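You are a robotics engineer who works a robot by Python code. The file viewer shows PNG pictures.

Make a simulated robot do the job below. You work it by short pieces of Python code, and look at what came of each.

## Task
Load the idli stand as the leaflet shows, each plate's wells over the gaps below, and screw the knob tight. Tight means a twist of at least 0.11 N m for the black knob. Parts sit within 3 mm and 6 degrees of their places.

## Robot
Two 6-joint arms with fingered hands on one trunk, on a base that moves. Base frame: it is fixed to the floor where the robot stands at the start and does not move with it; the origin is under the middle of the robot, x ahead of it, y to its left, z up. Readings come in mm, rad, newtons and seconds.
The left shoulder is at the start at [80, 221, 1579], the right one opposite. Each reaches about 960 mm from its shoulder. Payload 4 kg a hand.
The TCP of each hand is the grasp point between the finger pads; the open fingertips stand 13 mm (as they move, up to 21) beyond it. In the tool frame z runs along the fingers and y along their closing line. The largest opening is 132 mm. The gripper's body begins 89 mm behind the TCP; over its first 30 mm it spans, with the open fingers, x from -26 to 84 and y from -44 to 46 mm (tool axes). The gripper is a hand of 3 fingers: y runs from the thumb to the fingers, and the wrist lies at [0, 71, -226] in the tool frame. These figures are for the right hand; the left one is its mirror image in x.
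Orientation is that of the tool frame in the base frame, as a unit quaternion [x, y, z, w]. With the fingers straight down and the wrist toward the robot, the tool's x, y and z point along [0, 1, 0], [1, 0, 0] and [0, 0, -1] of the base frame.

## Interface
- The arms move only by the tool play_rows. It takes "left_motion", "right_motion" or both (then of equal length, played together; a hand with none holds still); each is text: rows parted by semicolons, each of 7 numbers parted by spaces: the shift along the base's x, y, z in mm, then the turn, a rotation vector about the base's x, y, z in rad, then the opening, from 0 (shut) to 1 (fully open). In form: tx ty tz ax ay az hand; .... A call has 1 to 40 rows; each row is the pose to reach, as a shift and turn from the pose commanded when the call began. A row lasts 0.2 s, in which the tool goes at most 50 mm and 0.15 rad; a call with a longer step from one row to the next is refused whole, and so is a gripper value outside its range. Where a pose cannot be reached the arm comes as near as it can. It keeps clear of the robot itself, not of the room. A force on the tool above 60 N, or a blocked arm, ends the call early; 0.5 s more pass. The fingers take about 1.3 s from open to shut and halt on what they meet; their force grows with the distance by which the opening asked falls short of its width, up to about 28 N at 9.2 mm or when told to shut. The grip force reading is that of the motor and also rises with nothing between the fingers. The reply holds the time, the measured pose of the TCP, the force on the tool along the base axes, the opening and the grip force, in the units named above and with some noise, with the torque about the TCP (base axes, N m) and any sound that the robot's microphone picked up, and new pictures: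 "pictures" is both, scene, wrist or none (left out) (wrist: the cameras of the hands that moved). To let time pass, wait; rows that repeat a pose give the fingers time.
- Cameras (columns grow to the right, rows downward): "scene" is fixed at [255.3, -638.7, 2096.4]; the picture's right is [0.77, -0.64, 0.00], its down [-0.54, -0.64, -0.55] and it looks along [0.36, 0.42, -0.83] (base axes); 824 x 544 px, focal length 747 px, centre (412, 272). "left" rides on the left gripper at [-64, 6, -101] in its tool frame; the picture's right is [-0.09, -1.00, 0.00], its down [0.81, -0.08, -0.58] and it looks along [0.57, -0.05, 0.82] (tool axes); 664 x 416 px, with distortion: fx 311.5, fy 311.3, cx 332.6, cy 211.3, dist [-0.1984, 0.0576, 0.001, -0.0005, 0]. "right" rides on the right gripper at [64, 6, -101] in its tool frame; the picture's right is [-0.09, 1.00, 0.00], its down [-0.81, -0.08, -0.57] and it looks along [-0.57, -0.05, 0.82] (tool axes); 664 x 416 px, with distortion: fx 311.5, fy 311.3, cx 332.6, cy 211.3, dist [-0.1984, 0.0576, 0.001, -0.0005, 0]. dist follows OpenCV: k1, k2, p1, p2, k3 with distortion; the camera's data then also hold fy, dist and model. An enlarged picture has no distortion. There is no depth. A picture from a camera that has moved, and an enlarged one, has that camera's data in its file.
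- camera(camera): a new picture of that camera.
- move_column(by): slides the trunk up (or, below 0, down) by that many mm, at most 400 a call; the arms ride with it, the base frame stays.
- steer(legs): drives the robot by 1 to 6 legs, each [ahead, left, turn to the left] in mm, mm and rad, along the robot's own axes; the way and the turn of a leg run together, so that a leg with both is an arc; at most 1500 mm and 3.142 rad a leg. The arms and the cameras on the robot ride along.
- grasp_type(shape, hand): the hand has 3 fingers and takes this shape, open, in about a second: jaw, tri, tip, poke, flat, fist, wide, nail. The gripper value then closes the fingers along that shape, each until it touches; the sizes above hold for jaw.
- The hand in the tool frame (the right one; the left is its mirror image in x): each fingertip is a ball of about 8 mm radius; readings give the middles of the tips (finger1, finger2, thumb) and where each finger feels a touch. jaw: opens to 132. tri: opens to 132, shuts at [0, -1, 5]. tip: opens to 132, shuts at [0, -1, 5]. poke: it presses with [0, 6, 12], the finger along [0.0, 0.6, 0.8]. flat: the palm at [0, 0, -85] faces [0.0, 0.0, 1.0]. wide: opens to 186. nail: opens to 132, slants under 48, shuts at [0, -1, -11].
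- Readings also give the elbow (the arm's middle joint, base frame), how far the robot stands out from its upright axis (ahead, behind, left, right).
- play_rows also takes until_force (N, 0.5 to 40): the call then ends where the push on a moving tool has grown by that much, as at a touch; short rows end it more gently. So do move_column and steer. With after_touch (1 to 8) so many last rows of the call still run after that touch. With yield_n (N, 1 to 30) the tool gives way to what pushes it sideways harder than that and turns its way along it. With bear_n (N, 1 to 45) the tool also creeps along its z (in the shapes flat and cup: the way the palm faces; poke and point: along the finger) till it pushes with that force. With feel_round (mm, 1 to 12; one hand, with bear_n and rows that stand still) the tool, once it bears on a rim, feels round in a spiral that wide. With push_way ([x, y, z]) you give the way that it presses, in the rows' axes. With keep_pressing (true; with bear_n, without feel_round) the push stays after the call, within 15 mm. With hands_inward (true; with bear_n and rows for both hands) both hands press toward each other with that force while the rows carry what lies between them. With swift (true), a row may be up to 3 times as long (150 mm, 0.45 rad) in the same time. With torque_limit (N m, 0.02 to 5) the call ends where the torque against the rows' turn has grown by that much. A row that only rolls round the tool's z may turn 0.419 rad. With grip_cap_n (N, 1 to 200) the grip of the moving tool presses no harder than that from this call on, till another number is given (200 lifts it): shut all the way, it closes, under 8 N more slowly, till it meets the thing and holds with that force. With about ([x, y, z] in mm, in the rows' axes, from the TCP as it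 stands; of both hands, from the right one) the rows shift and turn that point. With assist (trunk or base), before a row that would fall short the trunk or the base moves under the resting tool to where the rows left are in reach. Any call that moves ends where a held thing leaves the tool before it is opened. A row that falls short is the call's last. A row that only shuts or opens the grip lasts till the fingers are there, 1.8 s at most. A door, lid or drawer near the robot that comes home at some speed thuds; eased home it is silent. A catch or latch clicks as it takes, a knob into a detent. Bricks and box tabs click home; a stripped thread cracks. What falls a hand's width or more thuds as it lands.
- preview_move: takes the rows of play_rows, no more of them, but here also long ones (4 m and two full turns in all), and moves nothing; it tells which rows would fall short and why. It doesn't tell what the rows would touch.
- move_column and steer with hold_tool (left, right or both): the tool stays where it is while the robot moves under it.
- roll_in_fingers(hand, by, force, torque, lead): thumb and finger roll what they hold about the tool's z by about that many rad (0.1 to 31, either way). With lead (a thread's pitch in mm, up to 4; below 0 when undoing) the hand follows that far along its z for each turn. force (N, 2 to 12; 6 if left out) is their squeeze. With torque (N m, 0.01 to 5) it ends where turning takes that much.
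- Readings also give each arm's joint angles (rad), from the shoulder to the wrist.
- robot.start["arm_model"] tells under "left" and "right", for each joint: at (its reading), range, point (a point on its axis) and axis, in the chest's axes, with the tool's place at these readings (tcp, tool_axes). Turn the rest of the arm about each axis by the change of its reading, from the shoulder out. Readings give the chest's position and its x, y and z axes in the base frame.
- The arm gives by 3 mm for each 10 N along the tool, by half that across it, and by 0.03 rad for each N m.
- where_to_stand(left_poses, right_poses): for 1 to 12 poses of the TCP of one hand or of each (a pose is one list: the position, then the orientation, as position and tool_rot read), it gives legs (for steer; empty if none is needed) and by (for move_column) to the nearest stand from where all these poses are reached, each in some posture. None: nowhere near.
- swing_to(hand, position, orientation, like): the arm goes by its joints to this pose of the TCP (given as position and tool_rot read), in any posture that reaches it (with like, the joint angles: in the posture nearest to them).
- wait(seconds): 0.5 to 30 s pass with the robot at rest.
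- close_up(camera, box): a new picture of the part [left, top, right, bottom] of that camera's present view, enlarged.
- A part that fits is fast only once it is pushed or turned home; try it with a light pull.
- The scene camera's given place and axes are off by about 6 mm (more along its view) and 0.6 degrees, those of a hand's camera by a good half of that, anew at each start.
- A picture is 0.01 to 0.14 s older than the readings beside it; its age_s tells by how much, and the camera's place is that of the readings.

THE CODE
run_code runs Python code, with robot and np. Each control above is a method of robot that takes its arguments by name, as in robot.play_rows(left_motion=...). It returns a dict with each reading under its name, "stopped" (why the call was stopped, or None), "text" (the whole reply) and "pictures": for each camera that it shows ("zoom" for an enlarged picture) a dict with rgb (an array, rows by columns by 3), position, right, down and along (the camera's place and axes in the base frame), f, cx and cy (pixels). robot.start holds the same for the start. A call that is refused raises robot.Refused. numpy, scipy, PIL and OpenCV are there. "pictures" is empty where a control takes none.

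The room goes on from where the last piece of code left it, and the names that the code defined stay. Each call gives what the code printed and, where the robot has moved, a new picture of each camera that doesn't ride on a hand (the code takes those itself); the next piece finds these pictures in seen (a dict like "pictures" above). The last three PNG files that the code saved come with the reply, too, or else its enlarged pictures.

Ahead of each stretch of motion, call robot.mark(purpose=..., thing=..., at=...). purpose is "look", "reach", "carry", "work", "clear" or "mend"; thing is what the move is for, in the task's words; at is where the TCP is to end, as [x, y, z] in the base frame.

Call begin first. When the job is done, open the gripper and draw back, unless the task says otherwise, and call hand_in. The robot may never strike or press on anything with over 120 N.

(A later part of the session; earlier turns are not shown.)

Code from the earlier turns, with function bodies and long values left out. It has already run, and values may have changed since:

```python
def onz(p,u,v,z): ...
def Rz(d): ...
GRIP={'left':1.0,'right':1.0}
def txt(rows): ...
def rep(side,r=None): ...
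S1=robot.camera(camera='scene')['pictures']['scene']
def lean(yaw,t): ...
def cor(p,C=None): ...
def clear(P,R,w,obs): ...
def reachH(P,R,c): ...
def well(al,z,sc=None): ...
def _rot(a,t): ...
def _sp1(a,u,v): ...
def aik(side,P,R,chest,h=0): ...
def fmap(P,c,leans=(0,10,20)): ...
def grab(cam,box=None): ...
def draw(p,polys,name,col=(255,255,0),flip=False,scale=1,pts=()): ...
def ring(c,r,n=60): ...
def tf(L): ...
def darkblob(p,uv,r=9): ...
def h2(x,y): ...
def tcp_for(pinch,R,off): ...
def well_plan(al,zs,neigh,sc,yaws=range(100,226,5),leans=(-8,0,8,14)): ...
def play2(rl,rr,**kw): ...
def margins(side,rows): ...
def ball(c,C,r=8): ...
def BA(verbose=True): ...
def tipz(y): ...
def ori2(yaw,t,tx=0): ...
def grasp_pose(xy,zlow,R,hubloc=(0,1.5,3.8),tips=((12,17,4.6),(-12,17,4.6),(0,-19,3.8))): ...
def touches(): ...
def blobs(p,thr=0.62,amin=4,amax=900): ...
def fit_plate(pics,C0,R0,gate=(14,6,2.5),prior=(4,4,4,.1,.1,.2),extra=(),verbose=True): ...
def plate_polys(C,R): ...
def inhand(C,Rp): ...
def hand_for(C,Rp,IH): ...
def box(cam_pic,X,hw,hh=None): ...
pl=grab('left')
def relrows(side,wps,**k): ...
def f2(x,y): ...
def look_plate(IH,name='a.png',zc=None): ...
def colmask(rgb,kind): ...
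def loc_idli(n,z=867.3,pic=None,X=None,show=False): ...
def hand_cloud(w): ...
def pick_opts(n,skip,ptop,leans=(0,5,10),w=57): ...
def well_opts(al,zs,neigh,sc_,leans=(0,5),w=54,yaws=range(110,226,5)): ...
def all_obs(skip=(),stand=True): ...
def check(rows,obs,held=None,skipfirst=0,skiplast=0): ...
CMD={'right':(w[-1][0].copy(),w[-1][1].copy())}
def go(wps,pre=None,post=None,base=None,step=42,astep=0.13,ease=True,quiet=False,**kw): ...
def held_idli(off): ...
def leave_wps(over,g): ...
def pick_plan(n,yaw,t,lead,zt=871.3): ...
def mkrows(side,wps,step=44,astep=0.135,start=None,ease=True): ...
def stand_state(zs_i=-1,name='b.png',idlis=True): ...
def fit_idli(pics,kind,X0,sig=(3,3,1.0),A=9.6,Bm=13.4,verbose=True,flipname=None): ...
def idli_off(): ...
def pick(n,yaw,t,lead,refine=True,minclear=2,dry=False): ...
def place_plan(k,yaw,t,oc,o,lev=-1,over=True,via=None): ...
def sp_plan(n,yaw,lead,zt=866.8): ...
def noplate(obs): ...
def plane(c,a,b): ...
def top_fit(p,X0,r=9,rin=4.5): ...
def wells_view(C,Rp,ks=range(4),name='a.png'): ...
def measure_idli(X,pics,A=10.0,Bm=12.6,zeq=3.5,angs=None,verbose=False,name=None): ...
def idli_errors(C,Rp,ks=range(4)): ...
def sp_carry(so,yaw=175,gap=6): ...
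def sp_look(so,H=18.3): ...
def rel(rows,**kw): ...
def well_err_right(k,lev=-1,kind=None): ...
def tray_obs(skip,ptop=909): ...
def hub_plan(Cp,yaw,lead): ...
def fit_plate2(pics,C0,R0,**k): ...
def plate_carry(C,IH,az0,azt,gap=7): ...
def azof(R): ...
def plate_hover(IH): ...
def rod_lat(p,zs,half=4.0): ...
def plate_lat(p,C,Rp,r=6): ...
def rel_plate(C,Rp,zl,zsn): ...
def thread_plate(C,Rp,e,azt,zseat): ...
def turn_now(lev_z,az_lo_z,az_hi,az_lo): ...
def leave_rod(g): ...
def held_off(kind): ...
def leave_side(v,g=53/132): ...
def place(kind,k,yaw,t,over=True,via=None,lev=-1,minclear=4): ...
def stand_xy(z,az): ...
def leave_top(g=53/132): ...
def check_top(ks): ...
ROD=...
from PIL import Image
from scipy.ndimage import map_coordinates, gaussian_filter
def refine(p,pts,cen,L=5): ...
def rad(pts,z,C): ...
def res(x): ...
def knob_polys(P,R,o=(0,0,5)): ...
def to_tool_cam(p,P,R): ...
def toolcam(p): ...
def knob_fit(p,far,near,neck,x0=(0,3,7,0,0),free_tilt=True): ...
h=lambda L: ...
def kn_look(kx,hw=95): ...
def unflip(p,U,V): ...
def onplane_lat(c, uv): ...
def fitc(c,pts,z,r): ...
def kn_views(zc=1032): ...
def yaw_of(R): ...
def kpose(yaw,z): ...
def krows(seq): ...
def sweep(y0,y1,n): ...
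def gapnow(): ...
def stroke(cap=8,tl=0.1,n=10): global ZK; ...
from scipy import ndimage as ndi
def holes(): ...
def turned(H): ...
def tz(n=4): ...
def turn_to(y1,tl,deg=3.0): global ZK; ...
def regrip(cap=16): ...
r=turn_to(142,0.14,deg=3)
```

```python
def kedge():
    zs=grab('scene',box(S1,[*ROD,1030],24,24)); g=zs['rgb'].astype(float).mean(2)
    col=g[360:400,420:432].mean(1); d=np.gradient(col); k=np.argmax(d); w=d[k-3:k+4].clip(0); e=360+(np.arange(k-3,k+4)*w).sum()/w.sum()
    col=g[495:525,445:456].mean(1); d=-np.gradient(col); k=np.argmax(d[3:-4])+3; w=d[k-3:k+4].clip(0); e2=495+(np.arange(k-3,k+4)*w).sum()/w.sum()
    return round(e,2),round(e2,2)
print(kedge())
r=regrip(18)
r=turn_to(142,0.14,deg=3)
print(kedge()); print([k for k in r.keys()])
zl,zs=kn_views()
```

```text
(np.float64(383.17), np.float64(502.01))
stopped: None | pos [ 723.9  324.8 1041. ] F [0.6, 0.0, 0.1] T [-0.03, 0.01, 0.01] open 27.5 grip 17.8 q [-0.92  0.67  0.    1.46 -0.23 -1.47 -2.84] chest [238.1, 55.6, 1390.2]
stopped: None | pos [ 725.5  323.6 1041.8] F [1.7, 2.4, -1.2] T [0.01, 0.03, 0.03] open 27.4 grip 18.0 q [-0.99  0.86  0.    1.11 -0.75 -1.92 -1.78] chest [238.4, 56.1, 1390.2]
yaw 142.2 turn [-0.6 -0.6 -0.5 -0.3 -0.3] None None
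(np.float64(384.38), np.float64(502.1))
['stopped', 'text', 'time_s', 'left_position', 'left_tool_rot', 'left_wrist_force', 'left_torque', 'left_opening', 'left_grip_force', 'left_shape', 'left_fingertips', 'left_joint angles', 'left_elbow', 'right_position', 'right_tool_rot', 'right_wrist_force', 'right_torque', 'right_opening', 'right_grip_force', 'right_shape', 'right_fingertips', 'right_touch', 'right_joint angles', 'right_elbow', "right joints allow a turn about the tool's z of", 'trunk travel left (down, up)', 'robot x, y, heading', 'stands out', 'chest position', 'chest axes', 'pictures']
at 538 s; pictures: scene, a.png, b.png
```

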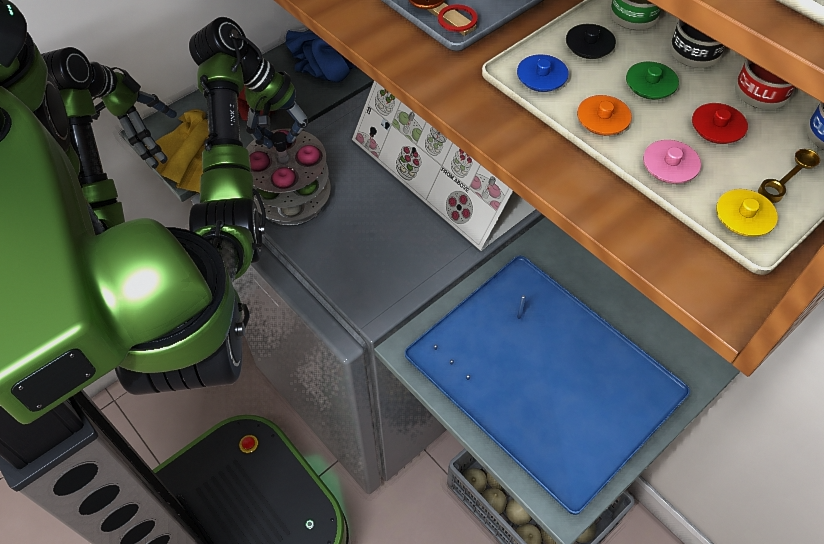

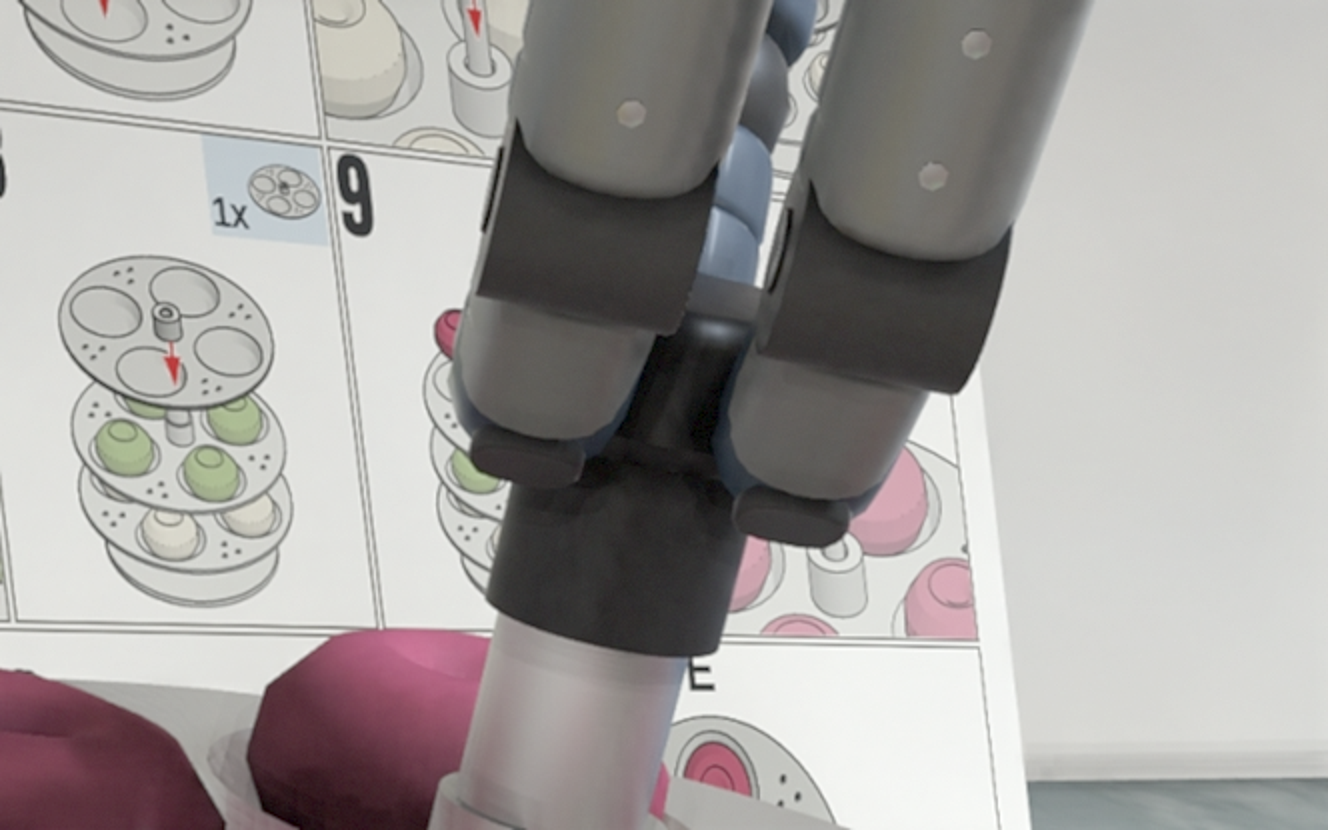

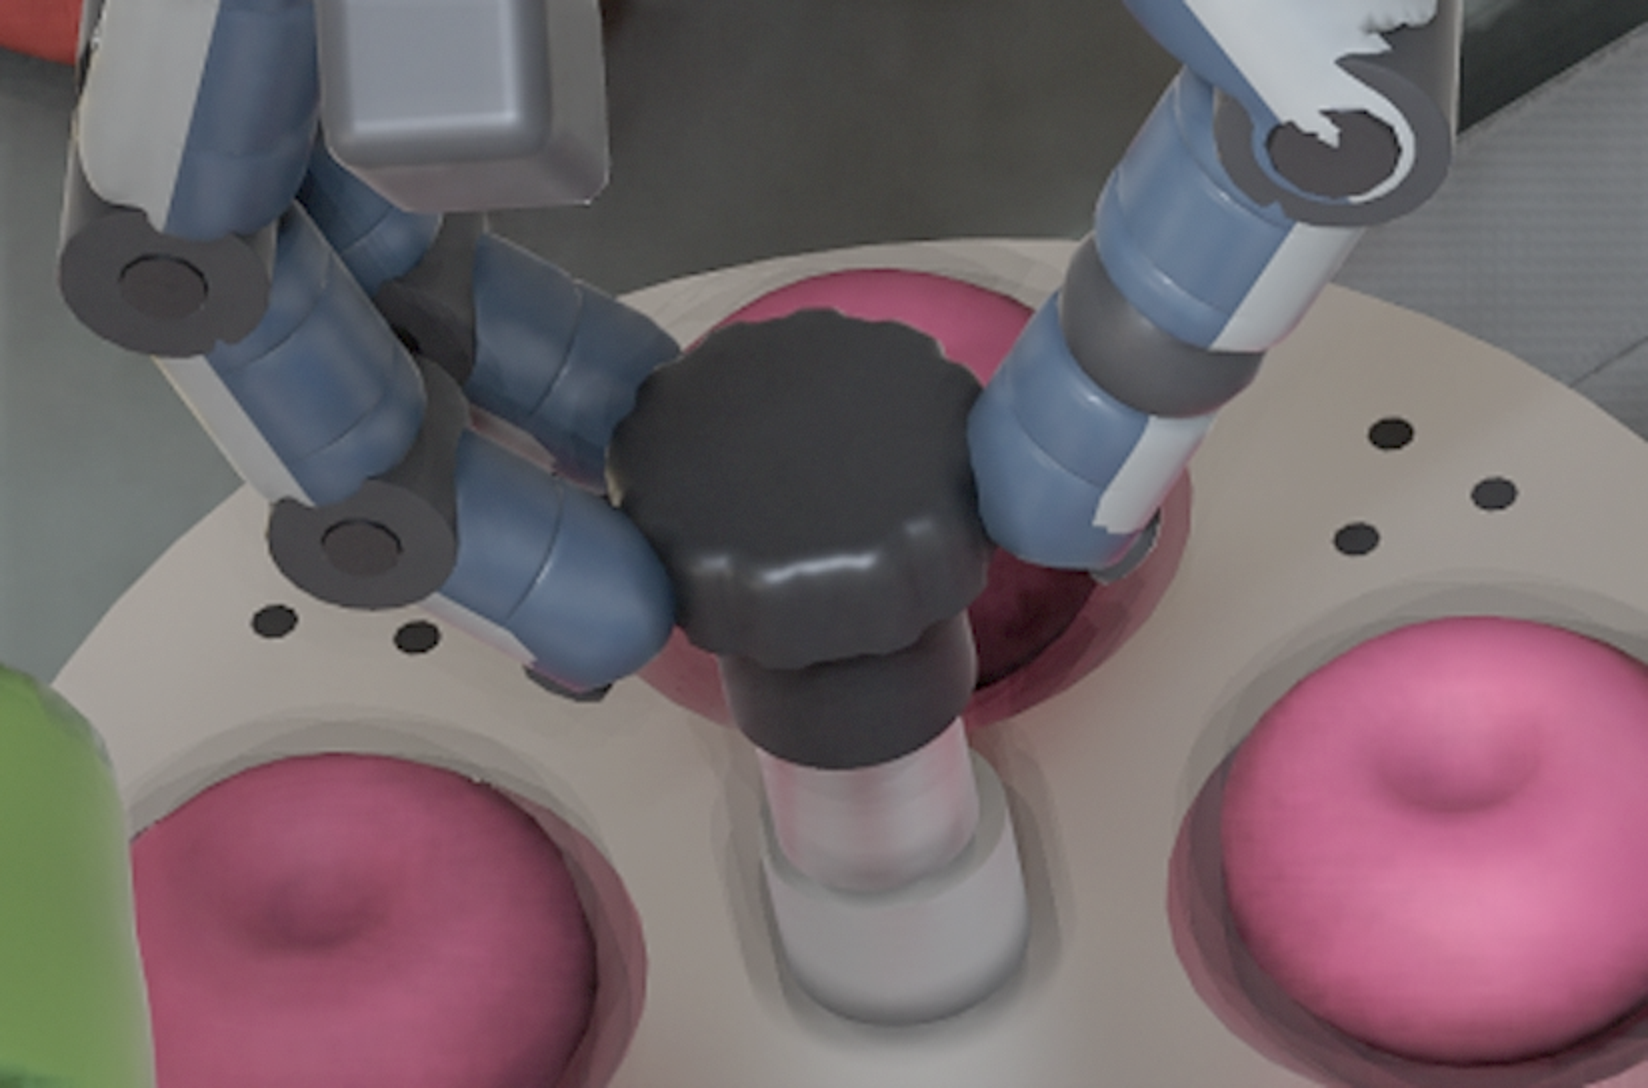

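```python
zf=grab('scene',box(S1,[*ROD,935],62,56))
im=(np.clip((zf['rgb']/255.)**0.7,0,1)*255).astype('uint8'); Image.fromarray(im).resize((im.shape[1]*2,im.shape[0]*2),Image.BICUBIC).save('b.png')
zl=grab('left',box(pl,[*ROD,945],190))
im=(np.clip((zl['rgb']/255.)**0.7,0,1)*255).astype('uint8')[::-1,::-1]; Image.fromarray(im).resize((im.shape[1]*2,im.shape[0]*2),Image.BICUBIC).save('a.png')
ZF0,ZL0=zf,zl
```

```text
at 538 s; pictures: b.png, a.png
```

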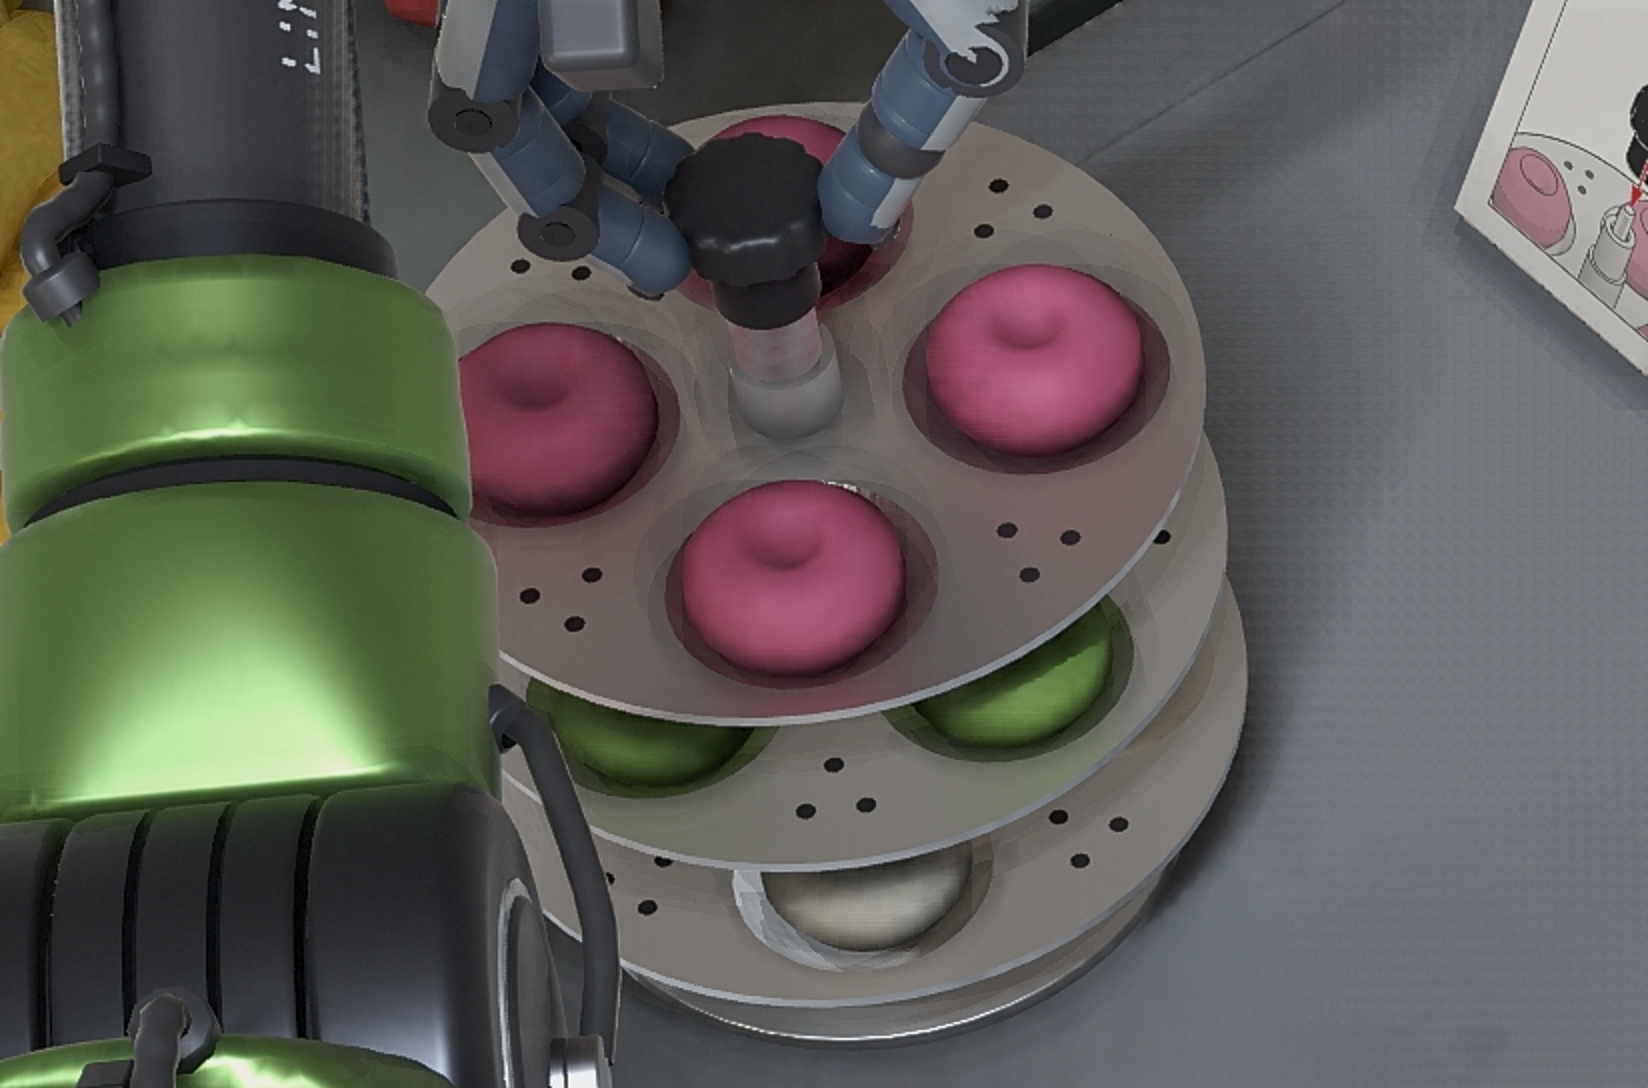

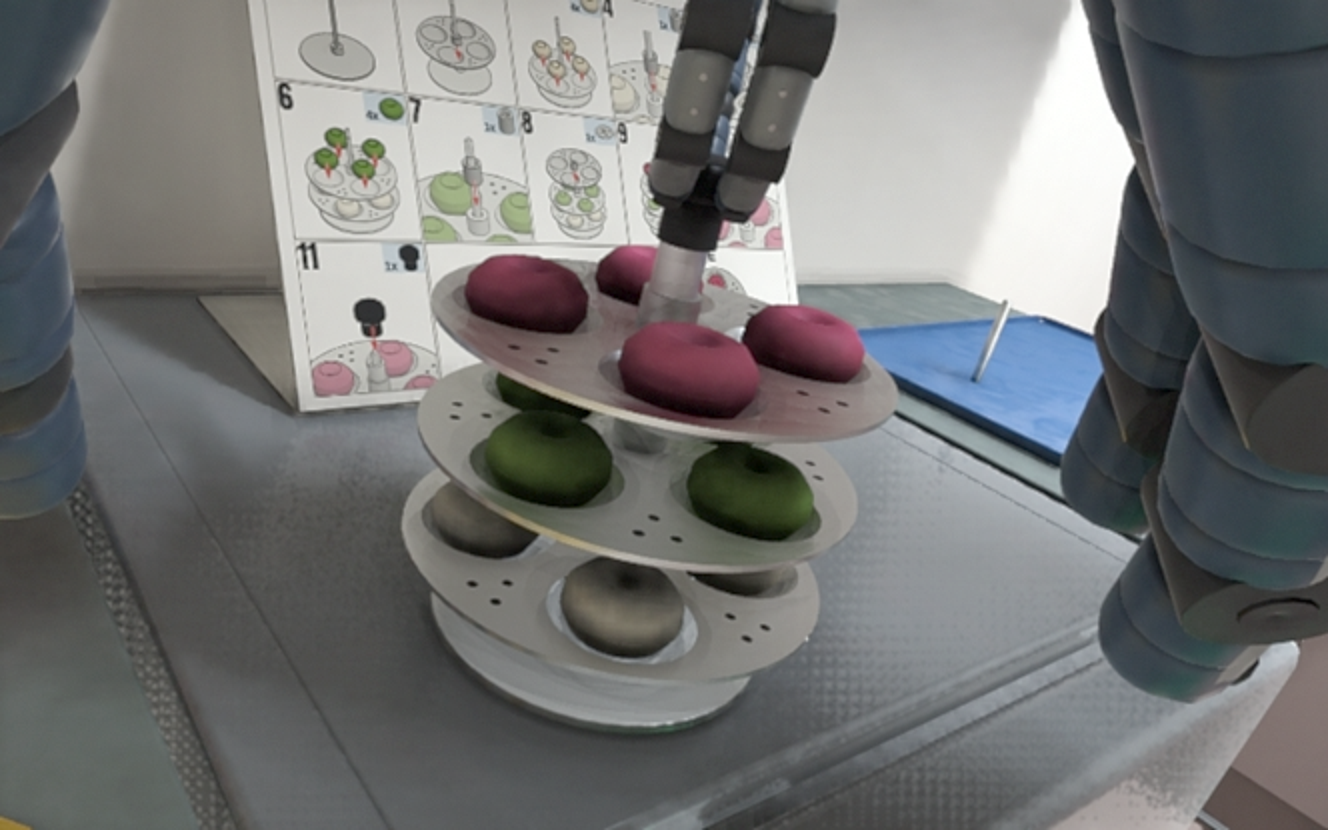

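```python
HP={3:(981.2,[(1007,530),(1070,537),(1029,575)]),2:(935.1,[(834,765),(806,811),(866,804)]),1:(889.2,[(1059,817),(1118,824),(1080,860)])}
HX={k:np.array([onz(cor(ZF0),*h([p])[0],z) for p in pts]) for k,(z,pts) in HP.items()}
def plates_az(update=True):
    zf=grab('scene',box(S1,[*ROD,935],62,56)); c=cor(zf); g=gaussian_filter(zf['rgb'].astype(float).mean(2),0.8)
    bg=ndi.median_filter(g,25); m=(g<0.55*bg); lab,n=ndi.label(m); cand=[]
    for k in range(1,n+1):
        yy,xx=np.nonzero(lab==k)
        if 25<len(yy)<110 and np.ptp(xx)<14 and np.ptp(yy)<12: cand.append((xx.mean(),yy.mean()))
    cand=np.array(cand); out={}
    for k,X in HX.items():
        z=HP[k][0]; C=np.array([onz(c,u,v,z) for u,v in cand]); best=None
        for a in np.arange(-25,10,0.5):
            Y=(X-np.r_[ROD,0])@Rz(a).T+np.r_[ROD,0]; D=np.linalg.norm(Y[:,None]-C[None],axis=2); e=np.minimum(D.min(1),4).sum()
            if best is None or e<best[0]: best=(e,D.argmin(1),D.min(1))
        if best[2].max()>3: out[k]=None; continue
        Y=C[best[1]]; out[k]=round(float(np.degrees(np.arctan2(*(Y[:,:2].mean(0)-ROD)[::-1])))%90,2)
        if update: HX[k]=Y
    return out
print(plates_az())
r=regrip(18)
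for y in (198,184,170,156,142):
    r=turn_to(y,0.13,deg=2.4); az=plates_az(); print('   ',az,kedge())
    if r['stopped'] or r['right_torque'][2]>0.1 or None in az.values() or abs((az[3]-az[1]+45)%90-45)>1.5 or abs((az[3]-az[2])%90-45)>1.5: break
zl,zs=kn_views()
```

```text
{3: 12.05, 2: 56.83, 1: 11.7}
stopped: None | pos [ 724.6  325.4 1043. ] F [0.6, 0.4, 0.1] T [-0.01, 0.01, -0.01] open 24.8 grip 12.5 q [-0.92  0.67  0.    1.46 -0.22 -1.47 -2.84] chest [238.2, 55.6, 1390.2]
stopped: None | pos [ 724.5  324.9 1042.9] F [1.8, 1.1, 0.4] T [0.01, 0.04, 0.02] open 24.8 grip 15.8 q [-0.94  0.69  0.    1.43 -0.38 -1.52 -2.62] chest [238.2, 55.8, 1390.2]
yaw 198.2 turn [-0.8 -0.8 -0.8 -0.5] None None
    {3: 11.81, 2: 56.77, 1: 11.67} (np.float64(384.68), np.float64(502.14))
stopped: None | pos [ 725.8  323.7 1043.5] F [2.0, 0.5, -0.9] T [-0.02, 0.08, 0.03] open 25.0 grip 18.1 q [-0.96  0.72  0.    1.37 -0.52 -1.6  -2.4 ] chest [238.4, 55.7, 1390.2]
yaw 184.4 turn [ -1.   -1.   -1.  -19.2  -0.7] None None
    {3: 11.54, 2: 56.65, 1: 11.67} (np.float64(384.73), np.float64(504.69))
stopped: None | pos [ 725.9  323.2 1043.5] F [2.1, 1.3, 0.5] T [-0.03, 0.03, 0.04] open 25.0 grip 18.2 q [-0.98  0.76  0.    1.3  -0.63 -1.7  -2.2 ] chest [238.3, 55.9, 1390.2]
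yaw 170.4 turn [-2.1 -2.2 -2.1 25.2 -1.7] None None
    {3: 10.49, 2: 56.34, 1: 11.36} (np.float64(384.94), np.float64(503.86))
stopped: None | pos [ 725.   323.4 1042.5] F [0.5, 1.0, 0.6] T [0.04, 0.04, 0.08] open 25.4 grip 18.0 q [-0.99  0.8   0.    1.22 -0.71 -1.8  -1.99] chest [238.3, 56.0, 1390.2]
yaw 156.3 turn [ -2.4  -2.5  -2.4 -14.5  -2. ] None None
    {3: 10.2, 2: 56.23, 1: 11.22} (np.float64(385.16), np.float64(502.25))
stopped: None | pos [ 724.8  323.1 1042.6] F [0.1, 0.6, -0.2] T [0.04, 0.05, 0.06] open 25.4 grip 18.2 q [-0.99  0.86  0.    1.11 -0.75 -1.92 -1.78] chest [237.5, 55.3, 1390.0]
yaw 142.5 turn [-2.7 -2.7 -2.7 -2.  -2.2] None None
    {3: 9.88, 2: 56.13, 1: 11.15} (np.float64(385.39), np.float64(503.13))
at 550 s; pictures: scene, a.png, b.png
```

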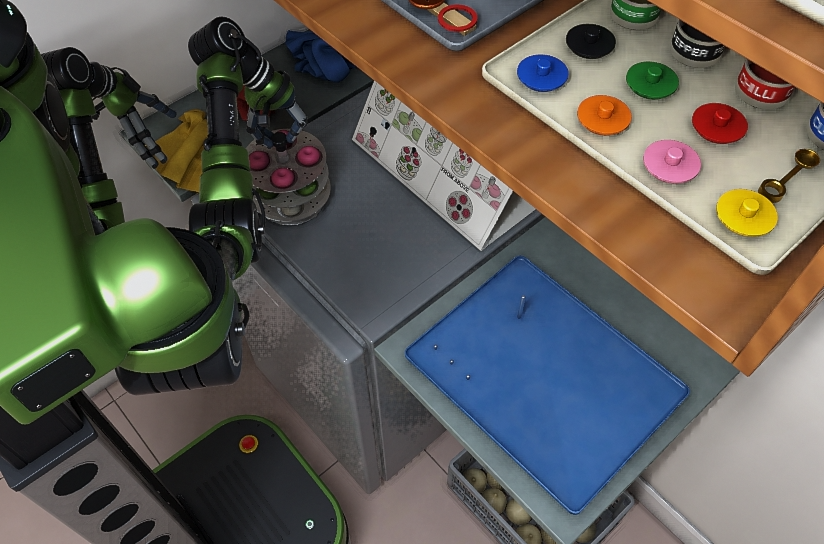

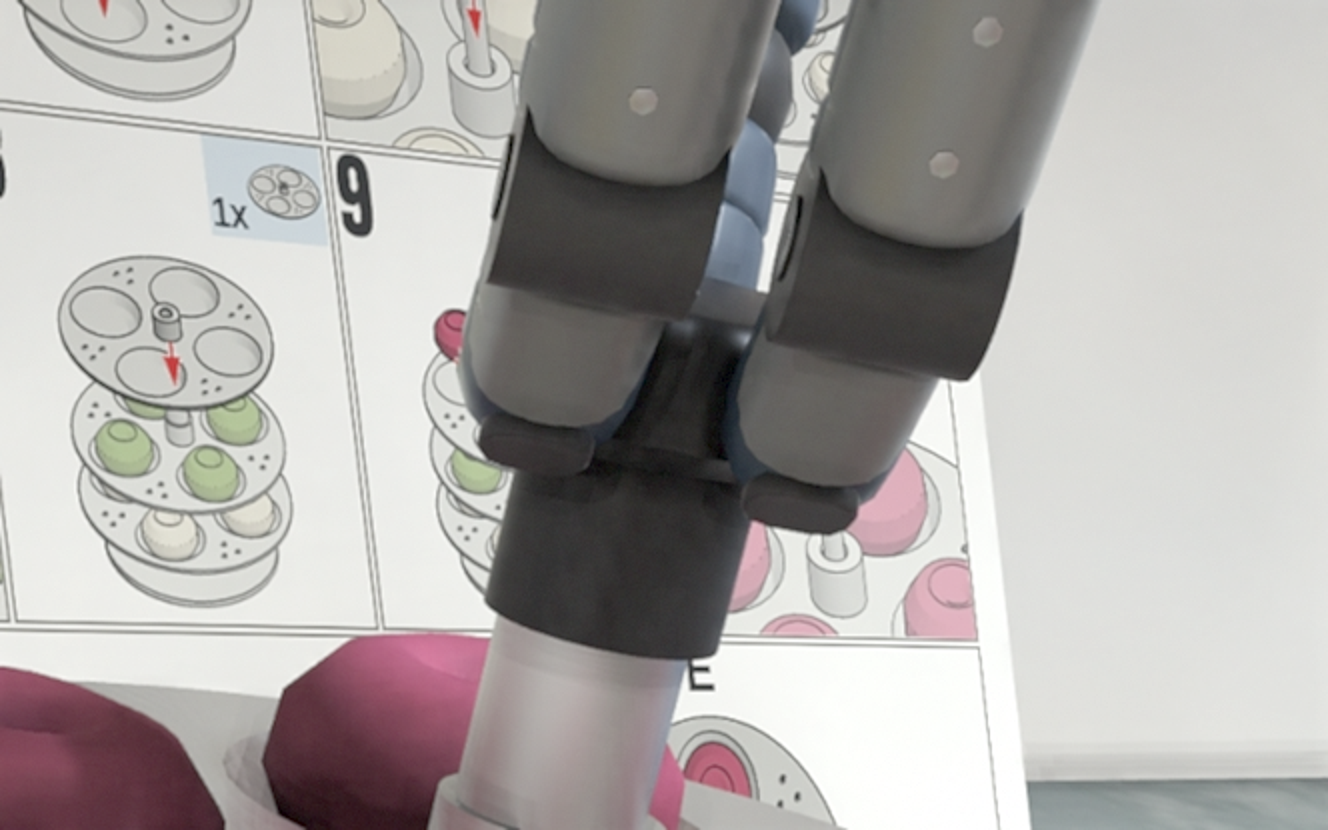

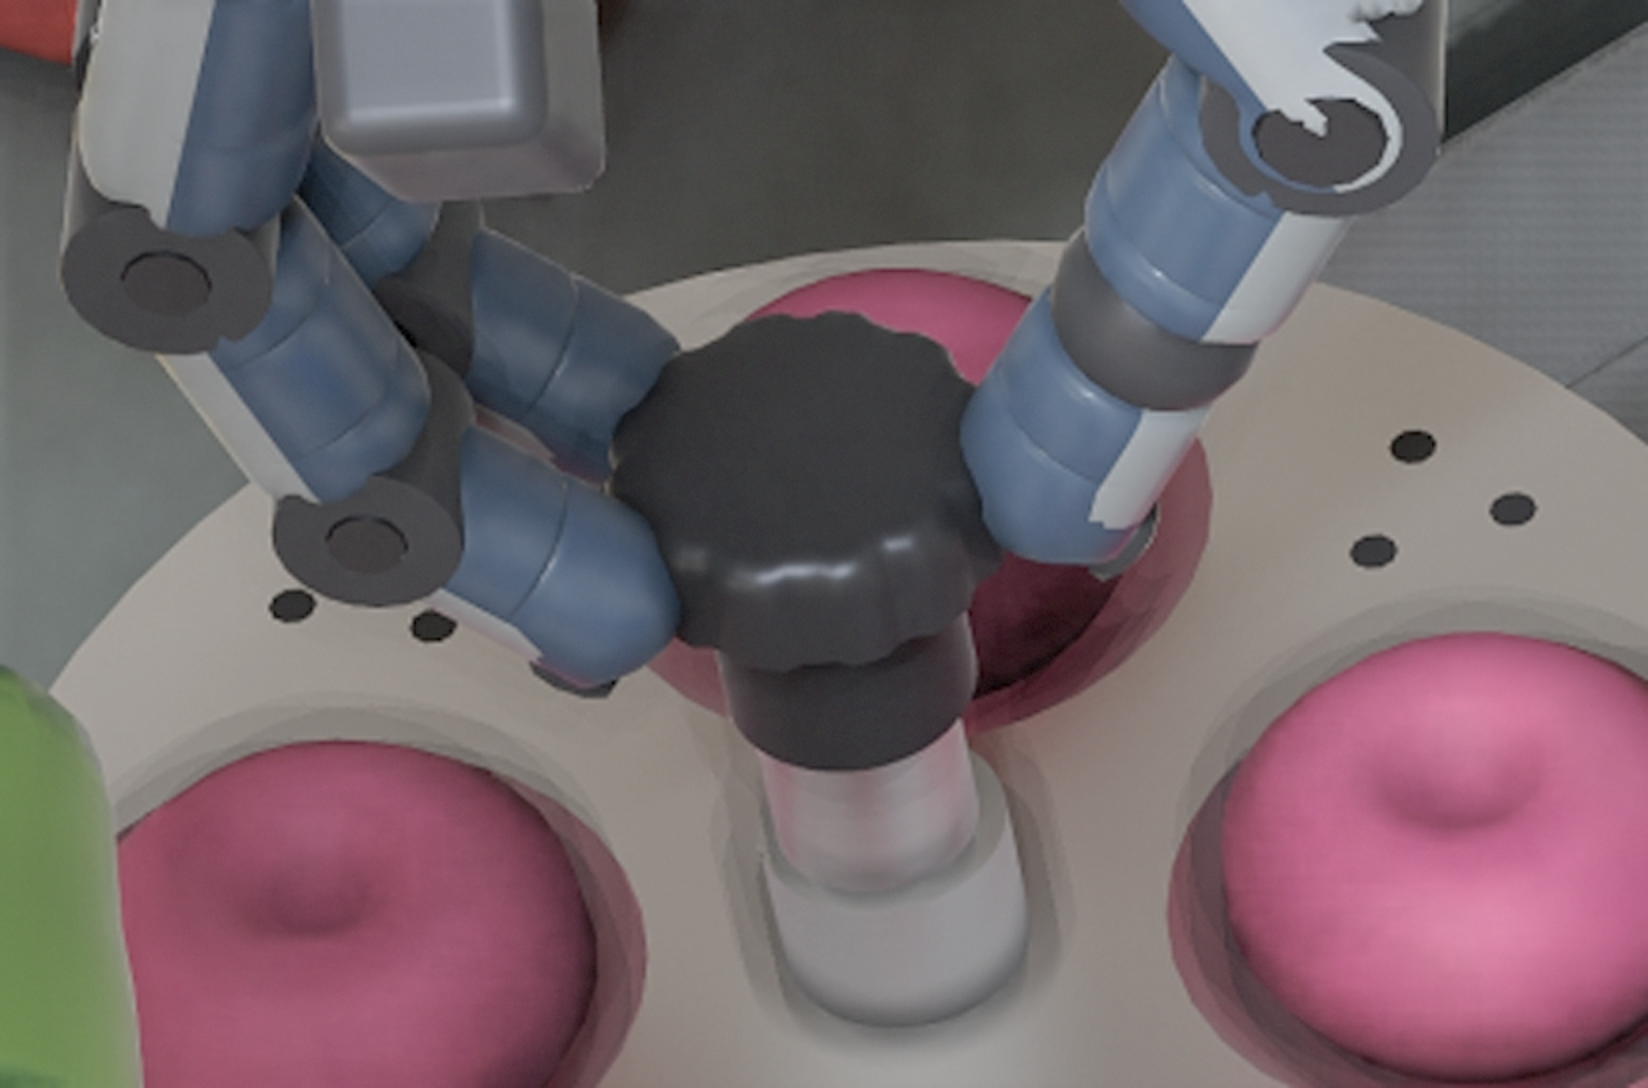

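```python
r=regrip(22)
TQ=[]
for y in (194,176,159,142):
    t0=np.mean(TQ[-1:]) if TQ else 0.0
    r=turn_to(y,round(max(0.06,0.19-t0),2),deg=3); az=plates_az(); TQ.append(r['right_torque'][2]); print('   ',az,kedge())
    if r['stopped'] or r['right_torque'][2]>0.16 or None in az.values() or abs((az[3]-az[2])%90-45)>3.2: break
zl,zs=kn_views()
```

```text
stopped: None | pos [ 724.2  323.3 1043.6] F [1.2, 0.3, -0.2] T [-0.03, 0.01, 0.02] open 25.2 grip 21.6 q [-0.92  0.67  0.    1.47 -0.23 -1.47 -2.84] chest [238.9, 55.6, 1391.1]
stopped: None | pos [ 724.4  322.8 1043.6] F [1.3, 1.5, -0.1] T [-0.04, 0.06, 0.08] open 25.2 grip 21.5 q [-0.95  0.69  0.    1.42 -0.43 -1.54 -2.56] chest [238.8, 55.8, 1391.1]
yaw 194.4 turn [-3.5 -3.5 -3.4 -2.8] None None
    {3: 9.17, 2: 55.83, 1: 10.87} (np.float64(385.67), np.float64(503.12))
stopped: None | pos [ 725.3  323.1 1042.8] F [1.2, 1.5, 0.0] T [-0.01, 0.0, 0.14] open 25.2 grip 21.4 q [-0.97  0.74  0.    1.34 -0.59 -1.65 -2.28] chest [238.8, 55.9, 1391.1]
yaw 176.4 turn [-4.  -4.  -3.9 -3.3] None None
    {3: 8.69, 2: 55.62, 1: 10.63} (np.float64(385.99), np.float64(505.68))
stopped: stopped in row 6 (right hand): the torque grew by the amount asked; the commanded pose is now the measured one | pos [ 725.3  322.6 1042.8] F [1.3, 1.0, 0.0] T [-0.02, 0.03, 0.19] open 25.1 grip 21.9 q [-0.98  0.79  0.    1.23 -0.69 -1.78 -2.04] chest [238.9, 55.9, 1391.1]
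yaw 159.6 turn [-4.4 -4.5 -4.4 -3.8] None None
    {3: 8.18, 2: 55.41, 1: 10.5} (np.float64(386.31), np.float64(504.88))
at 561 s; pictures: scene, a.png, b.png
```

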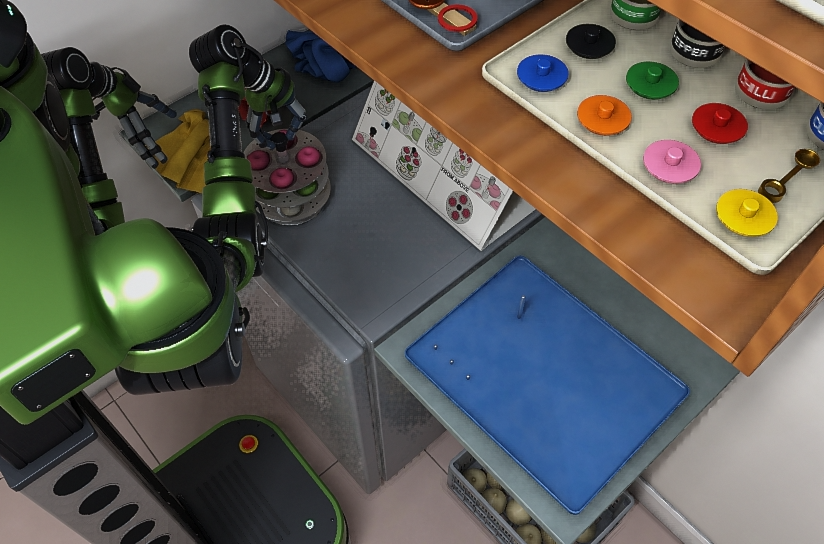

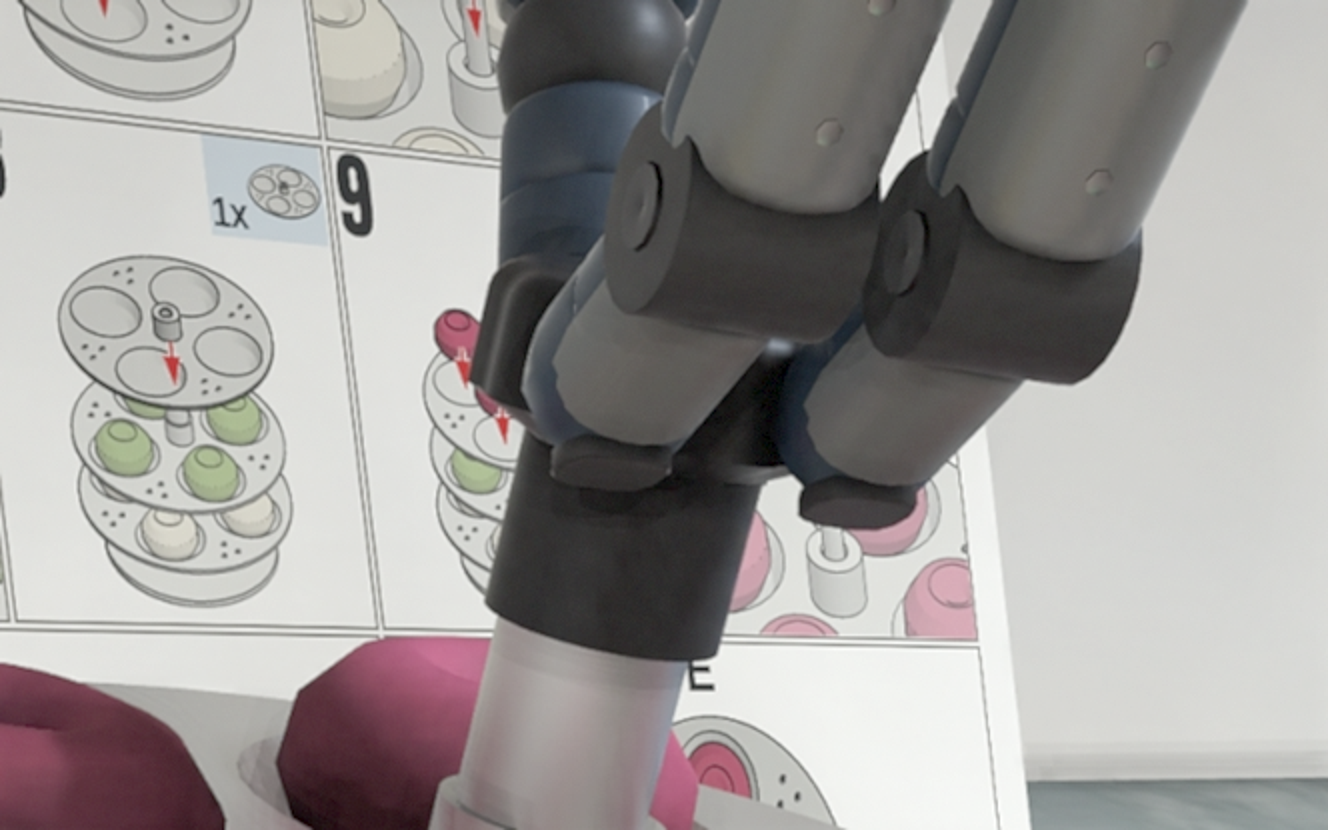

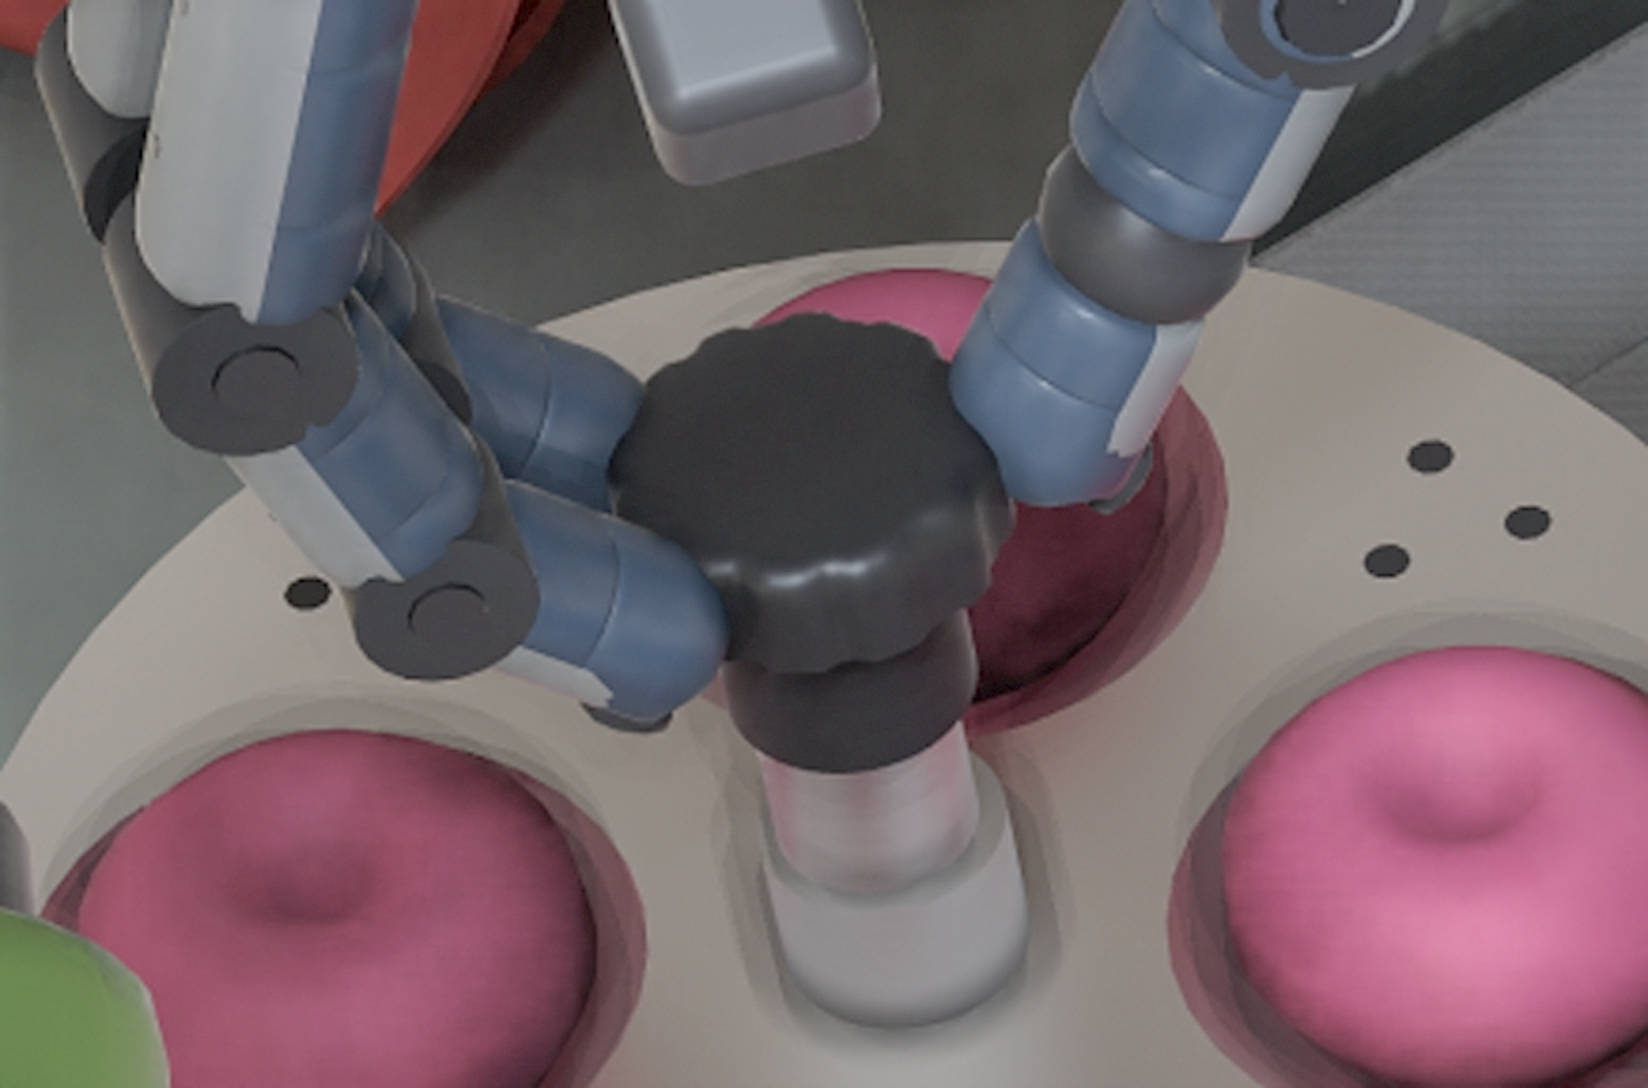

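```python
print(tz(4)); print(plates_az(),kedge()); rep('right')
```

```text
(0.17, [0.17, 0.14, 0.19, 0.18])
{3: 8.14, 2: 55.37, 1: 10.49} (np.float64(386.4), np.float64(505.72))
stopped: None | pos [ 725.7  322.3 1043.8] F [1.0, 1.7, -0.3] T [0.0, 0.01, 0.18] open 25.1 grip 22.3 q [-0.98  0.79  0.    1.23 -0.69 -1.78 -2.04] chest [238.9, 56.0, 1391.1]
at 563 s; pictures: scene, 671_zoom.png, 672_zoom.png
```

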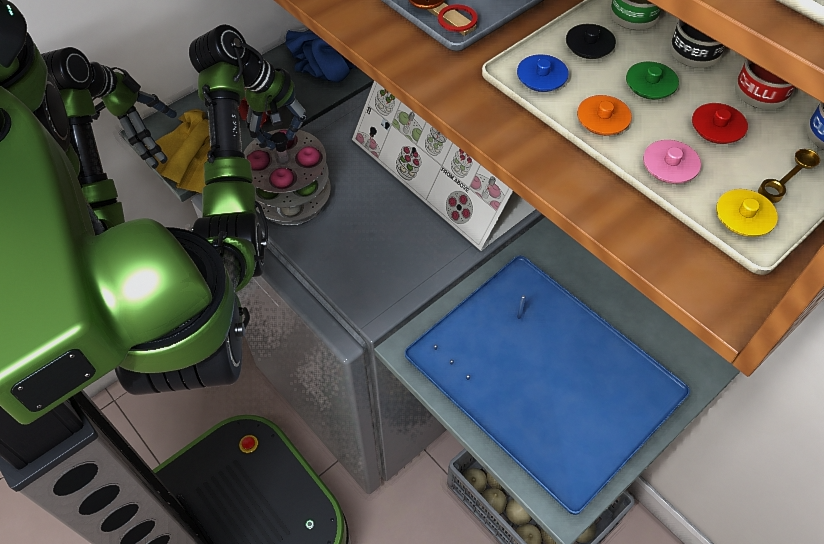

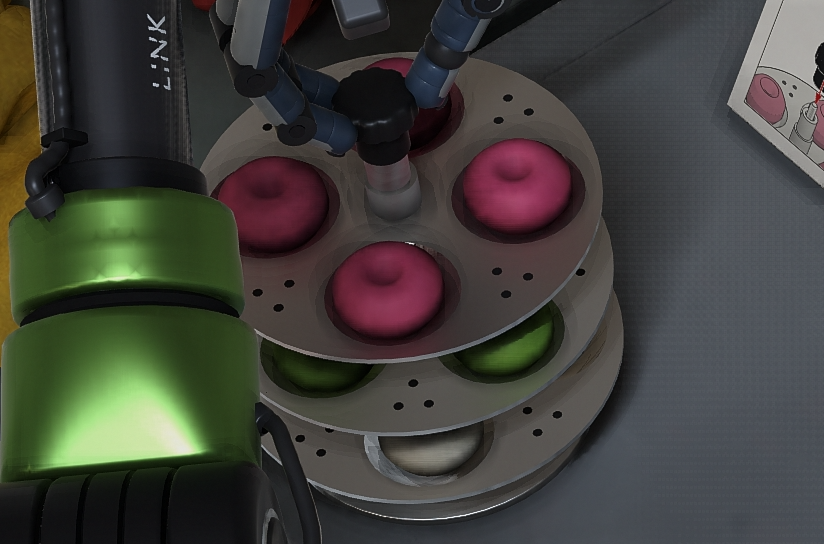

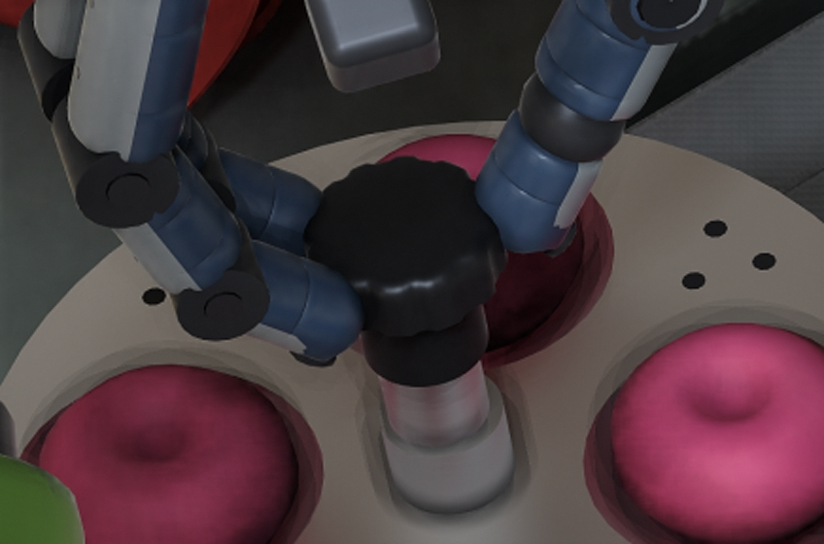

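```python
P0,R0=CMD['right']; xd=R0[:,0]
Pe=np.array([625,130,1080.])
w=[(P0+[0,0,22],R0,0.5),(P0+xd*45+[0,0,27],R0,0.8),(Pe,lean(160,0),1.0)]
GRIP['right']=0.36
rows=np.vstack([np.r_[np.zeros(6),0.36],mkrows('right',w,step=42,astep=.13,start=CMD['right'])])
check(rows,all_obs()+[(*ROD,17,1030,1045)])
pv=robot.preview_move(right_motion=txt(rows))['text']; print(pv)
if 'every row is in reach' in pv:
    robot.mark(purpose='clear',thing='knob',at=[float(x) for x in Pe])
    r=go(w,pre=0.36)
    print(plates_az(),kedge())
    zf=grab('scene',box(S1,[*ROD,945],66,62))
    im=(np.clip((zf['rgb']/255.)**0.7,0,1)*255).astype('uint8'); Image.fromarray(im).resize((im.shape[1]*2,im.shape[0]*2),Image.BICUBIC).save('b.png')
    zl=grab('left',box(pl,[*ROD,955],150))
    im=(np.clip((zl['rgb']/255.)**0.7,0,1)*255).astype('uint8')[::-1,::-1]; Image.fromarray(im).resize((im.shape[1]*2,im.shape[0]*2),Image.BICUBIC).save('a.png')
    pr=grab('right'); Image.fromarray(pr['rgb'][::-1,::-1]).resize((1328,832)).save('c.png')
```

```text
11 rows; clear [-1, 8, 16, 32, 56, 81, 102, 120, 134, 145, 153] 
  margin [0.22, 0.2, 0.16, 0.11, 0.05, -0.01, -0.04, -0.07, -0.08, -0.09, -0.1]
right hand would fall short: row 7, 8, 9, 10, 11 (row 7: joint 5 at its end (1 is at the shoulder); short by 22.0 mm and 0.0 rad; the last pose is in reach with the trunk moved by 50.0 mm; with assist the robot looks for a place from which the rows are in reach)
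right fingertips at the last pose, as now bent (base frame): [[602.0, 127.0, 1075.0], [610.0, 149.0, 1075.0], [644.0, 124.0, 1077.0]]
at 563 s; pictures: scene
```

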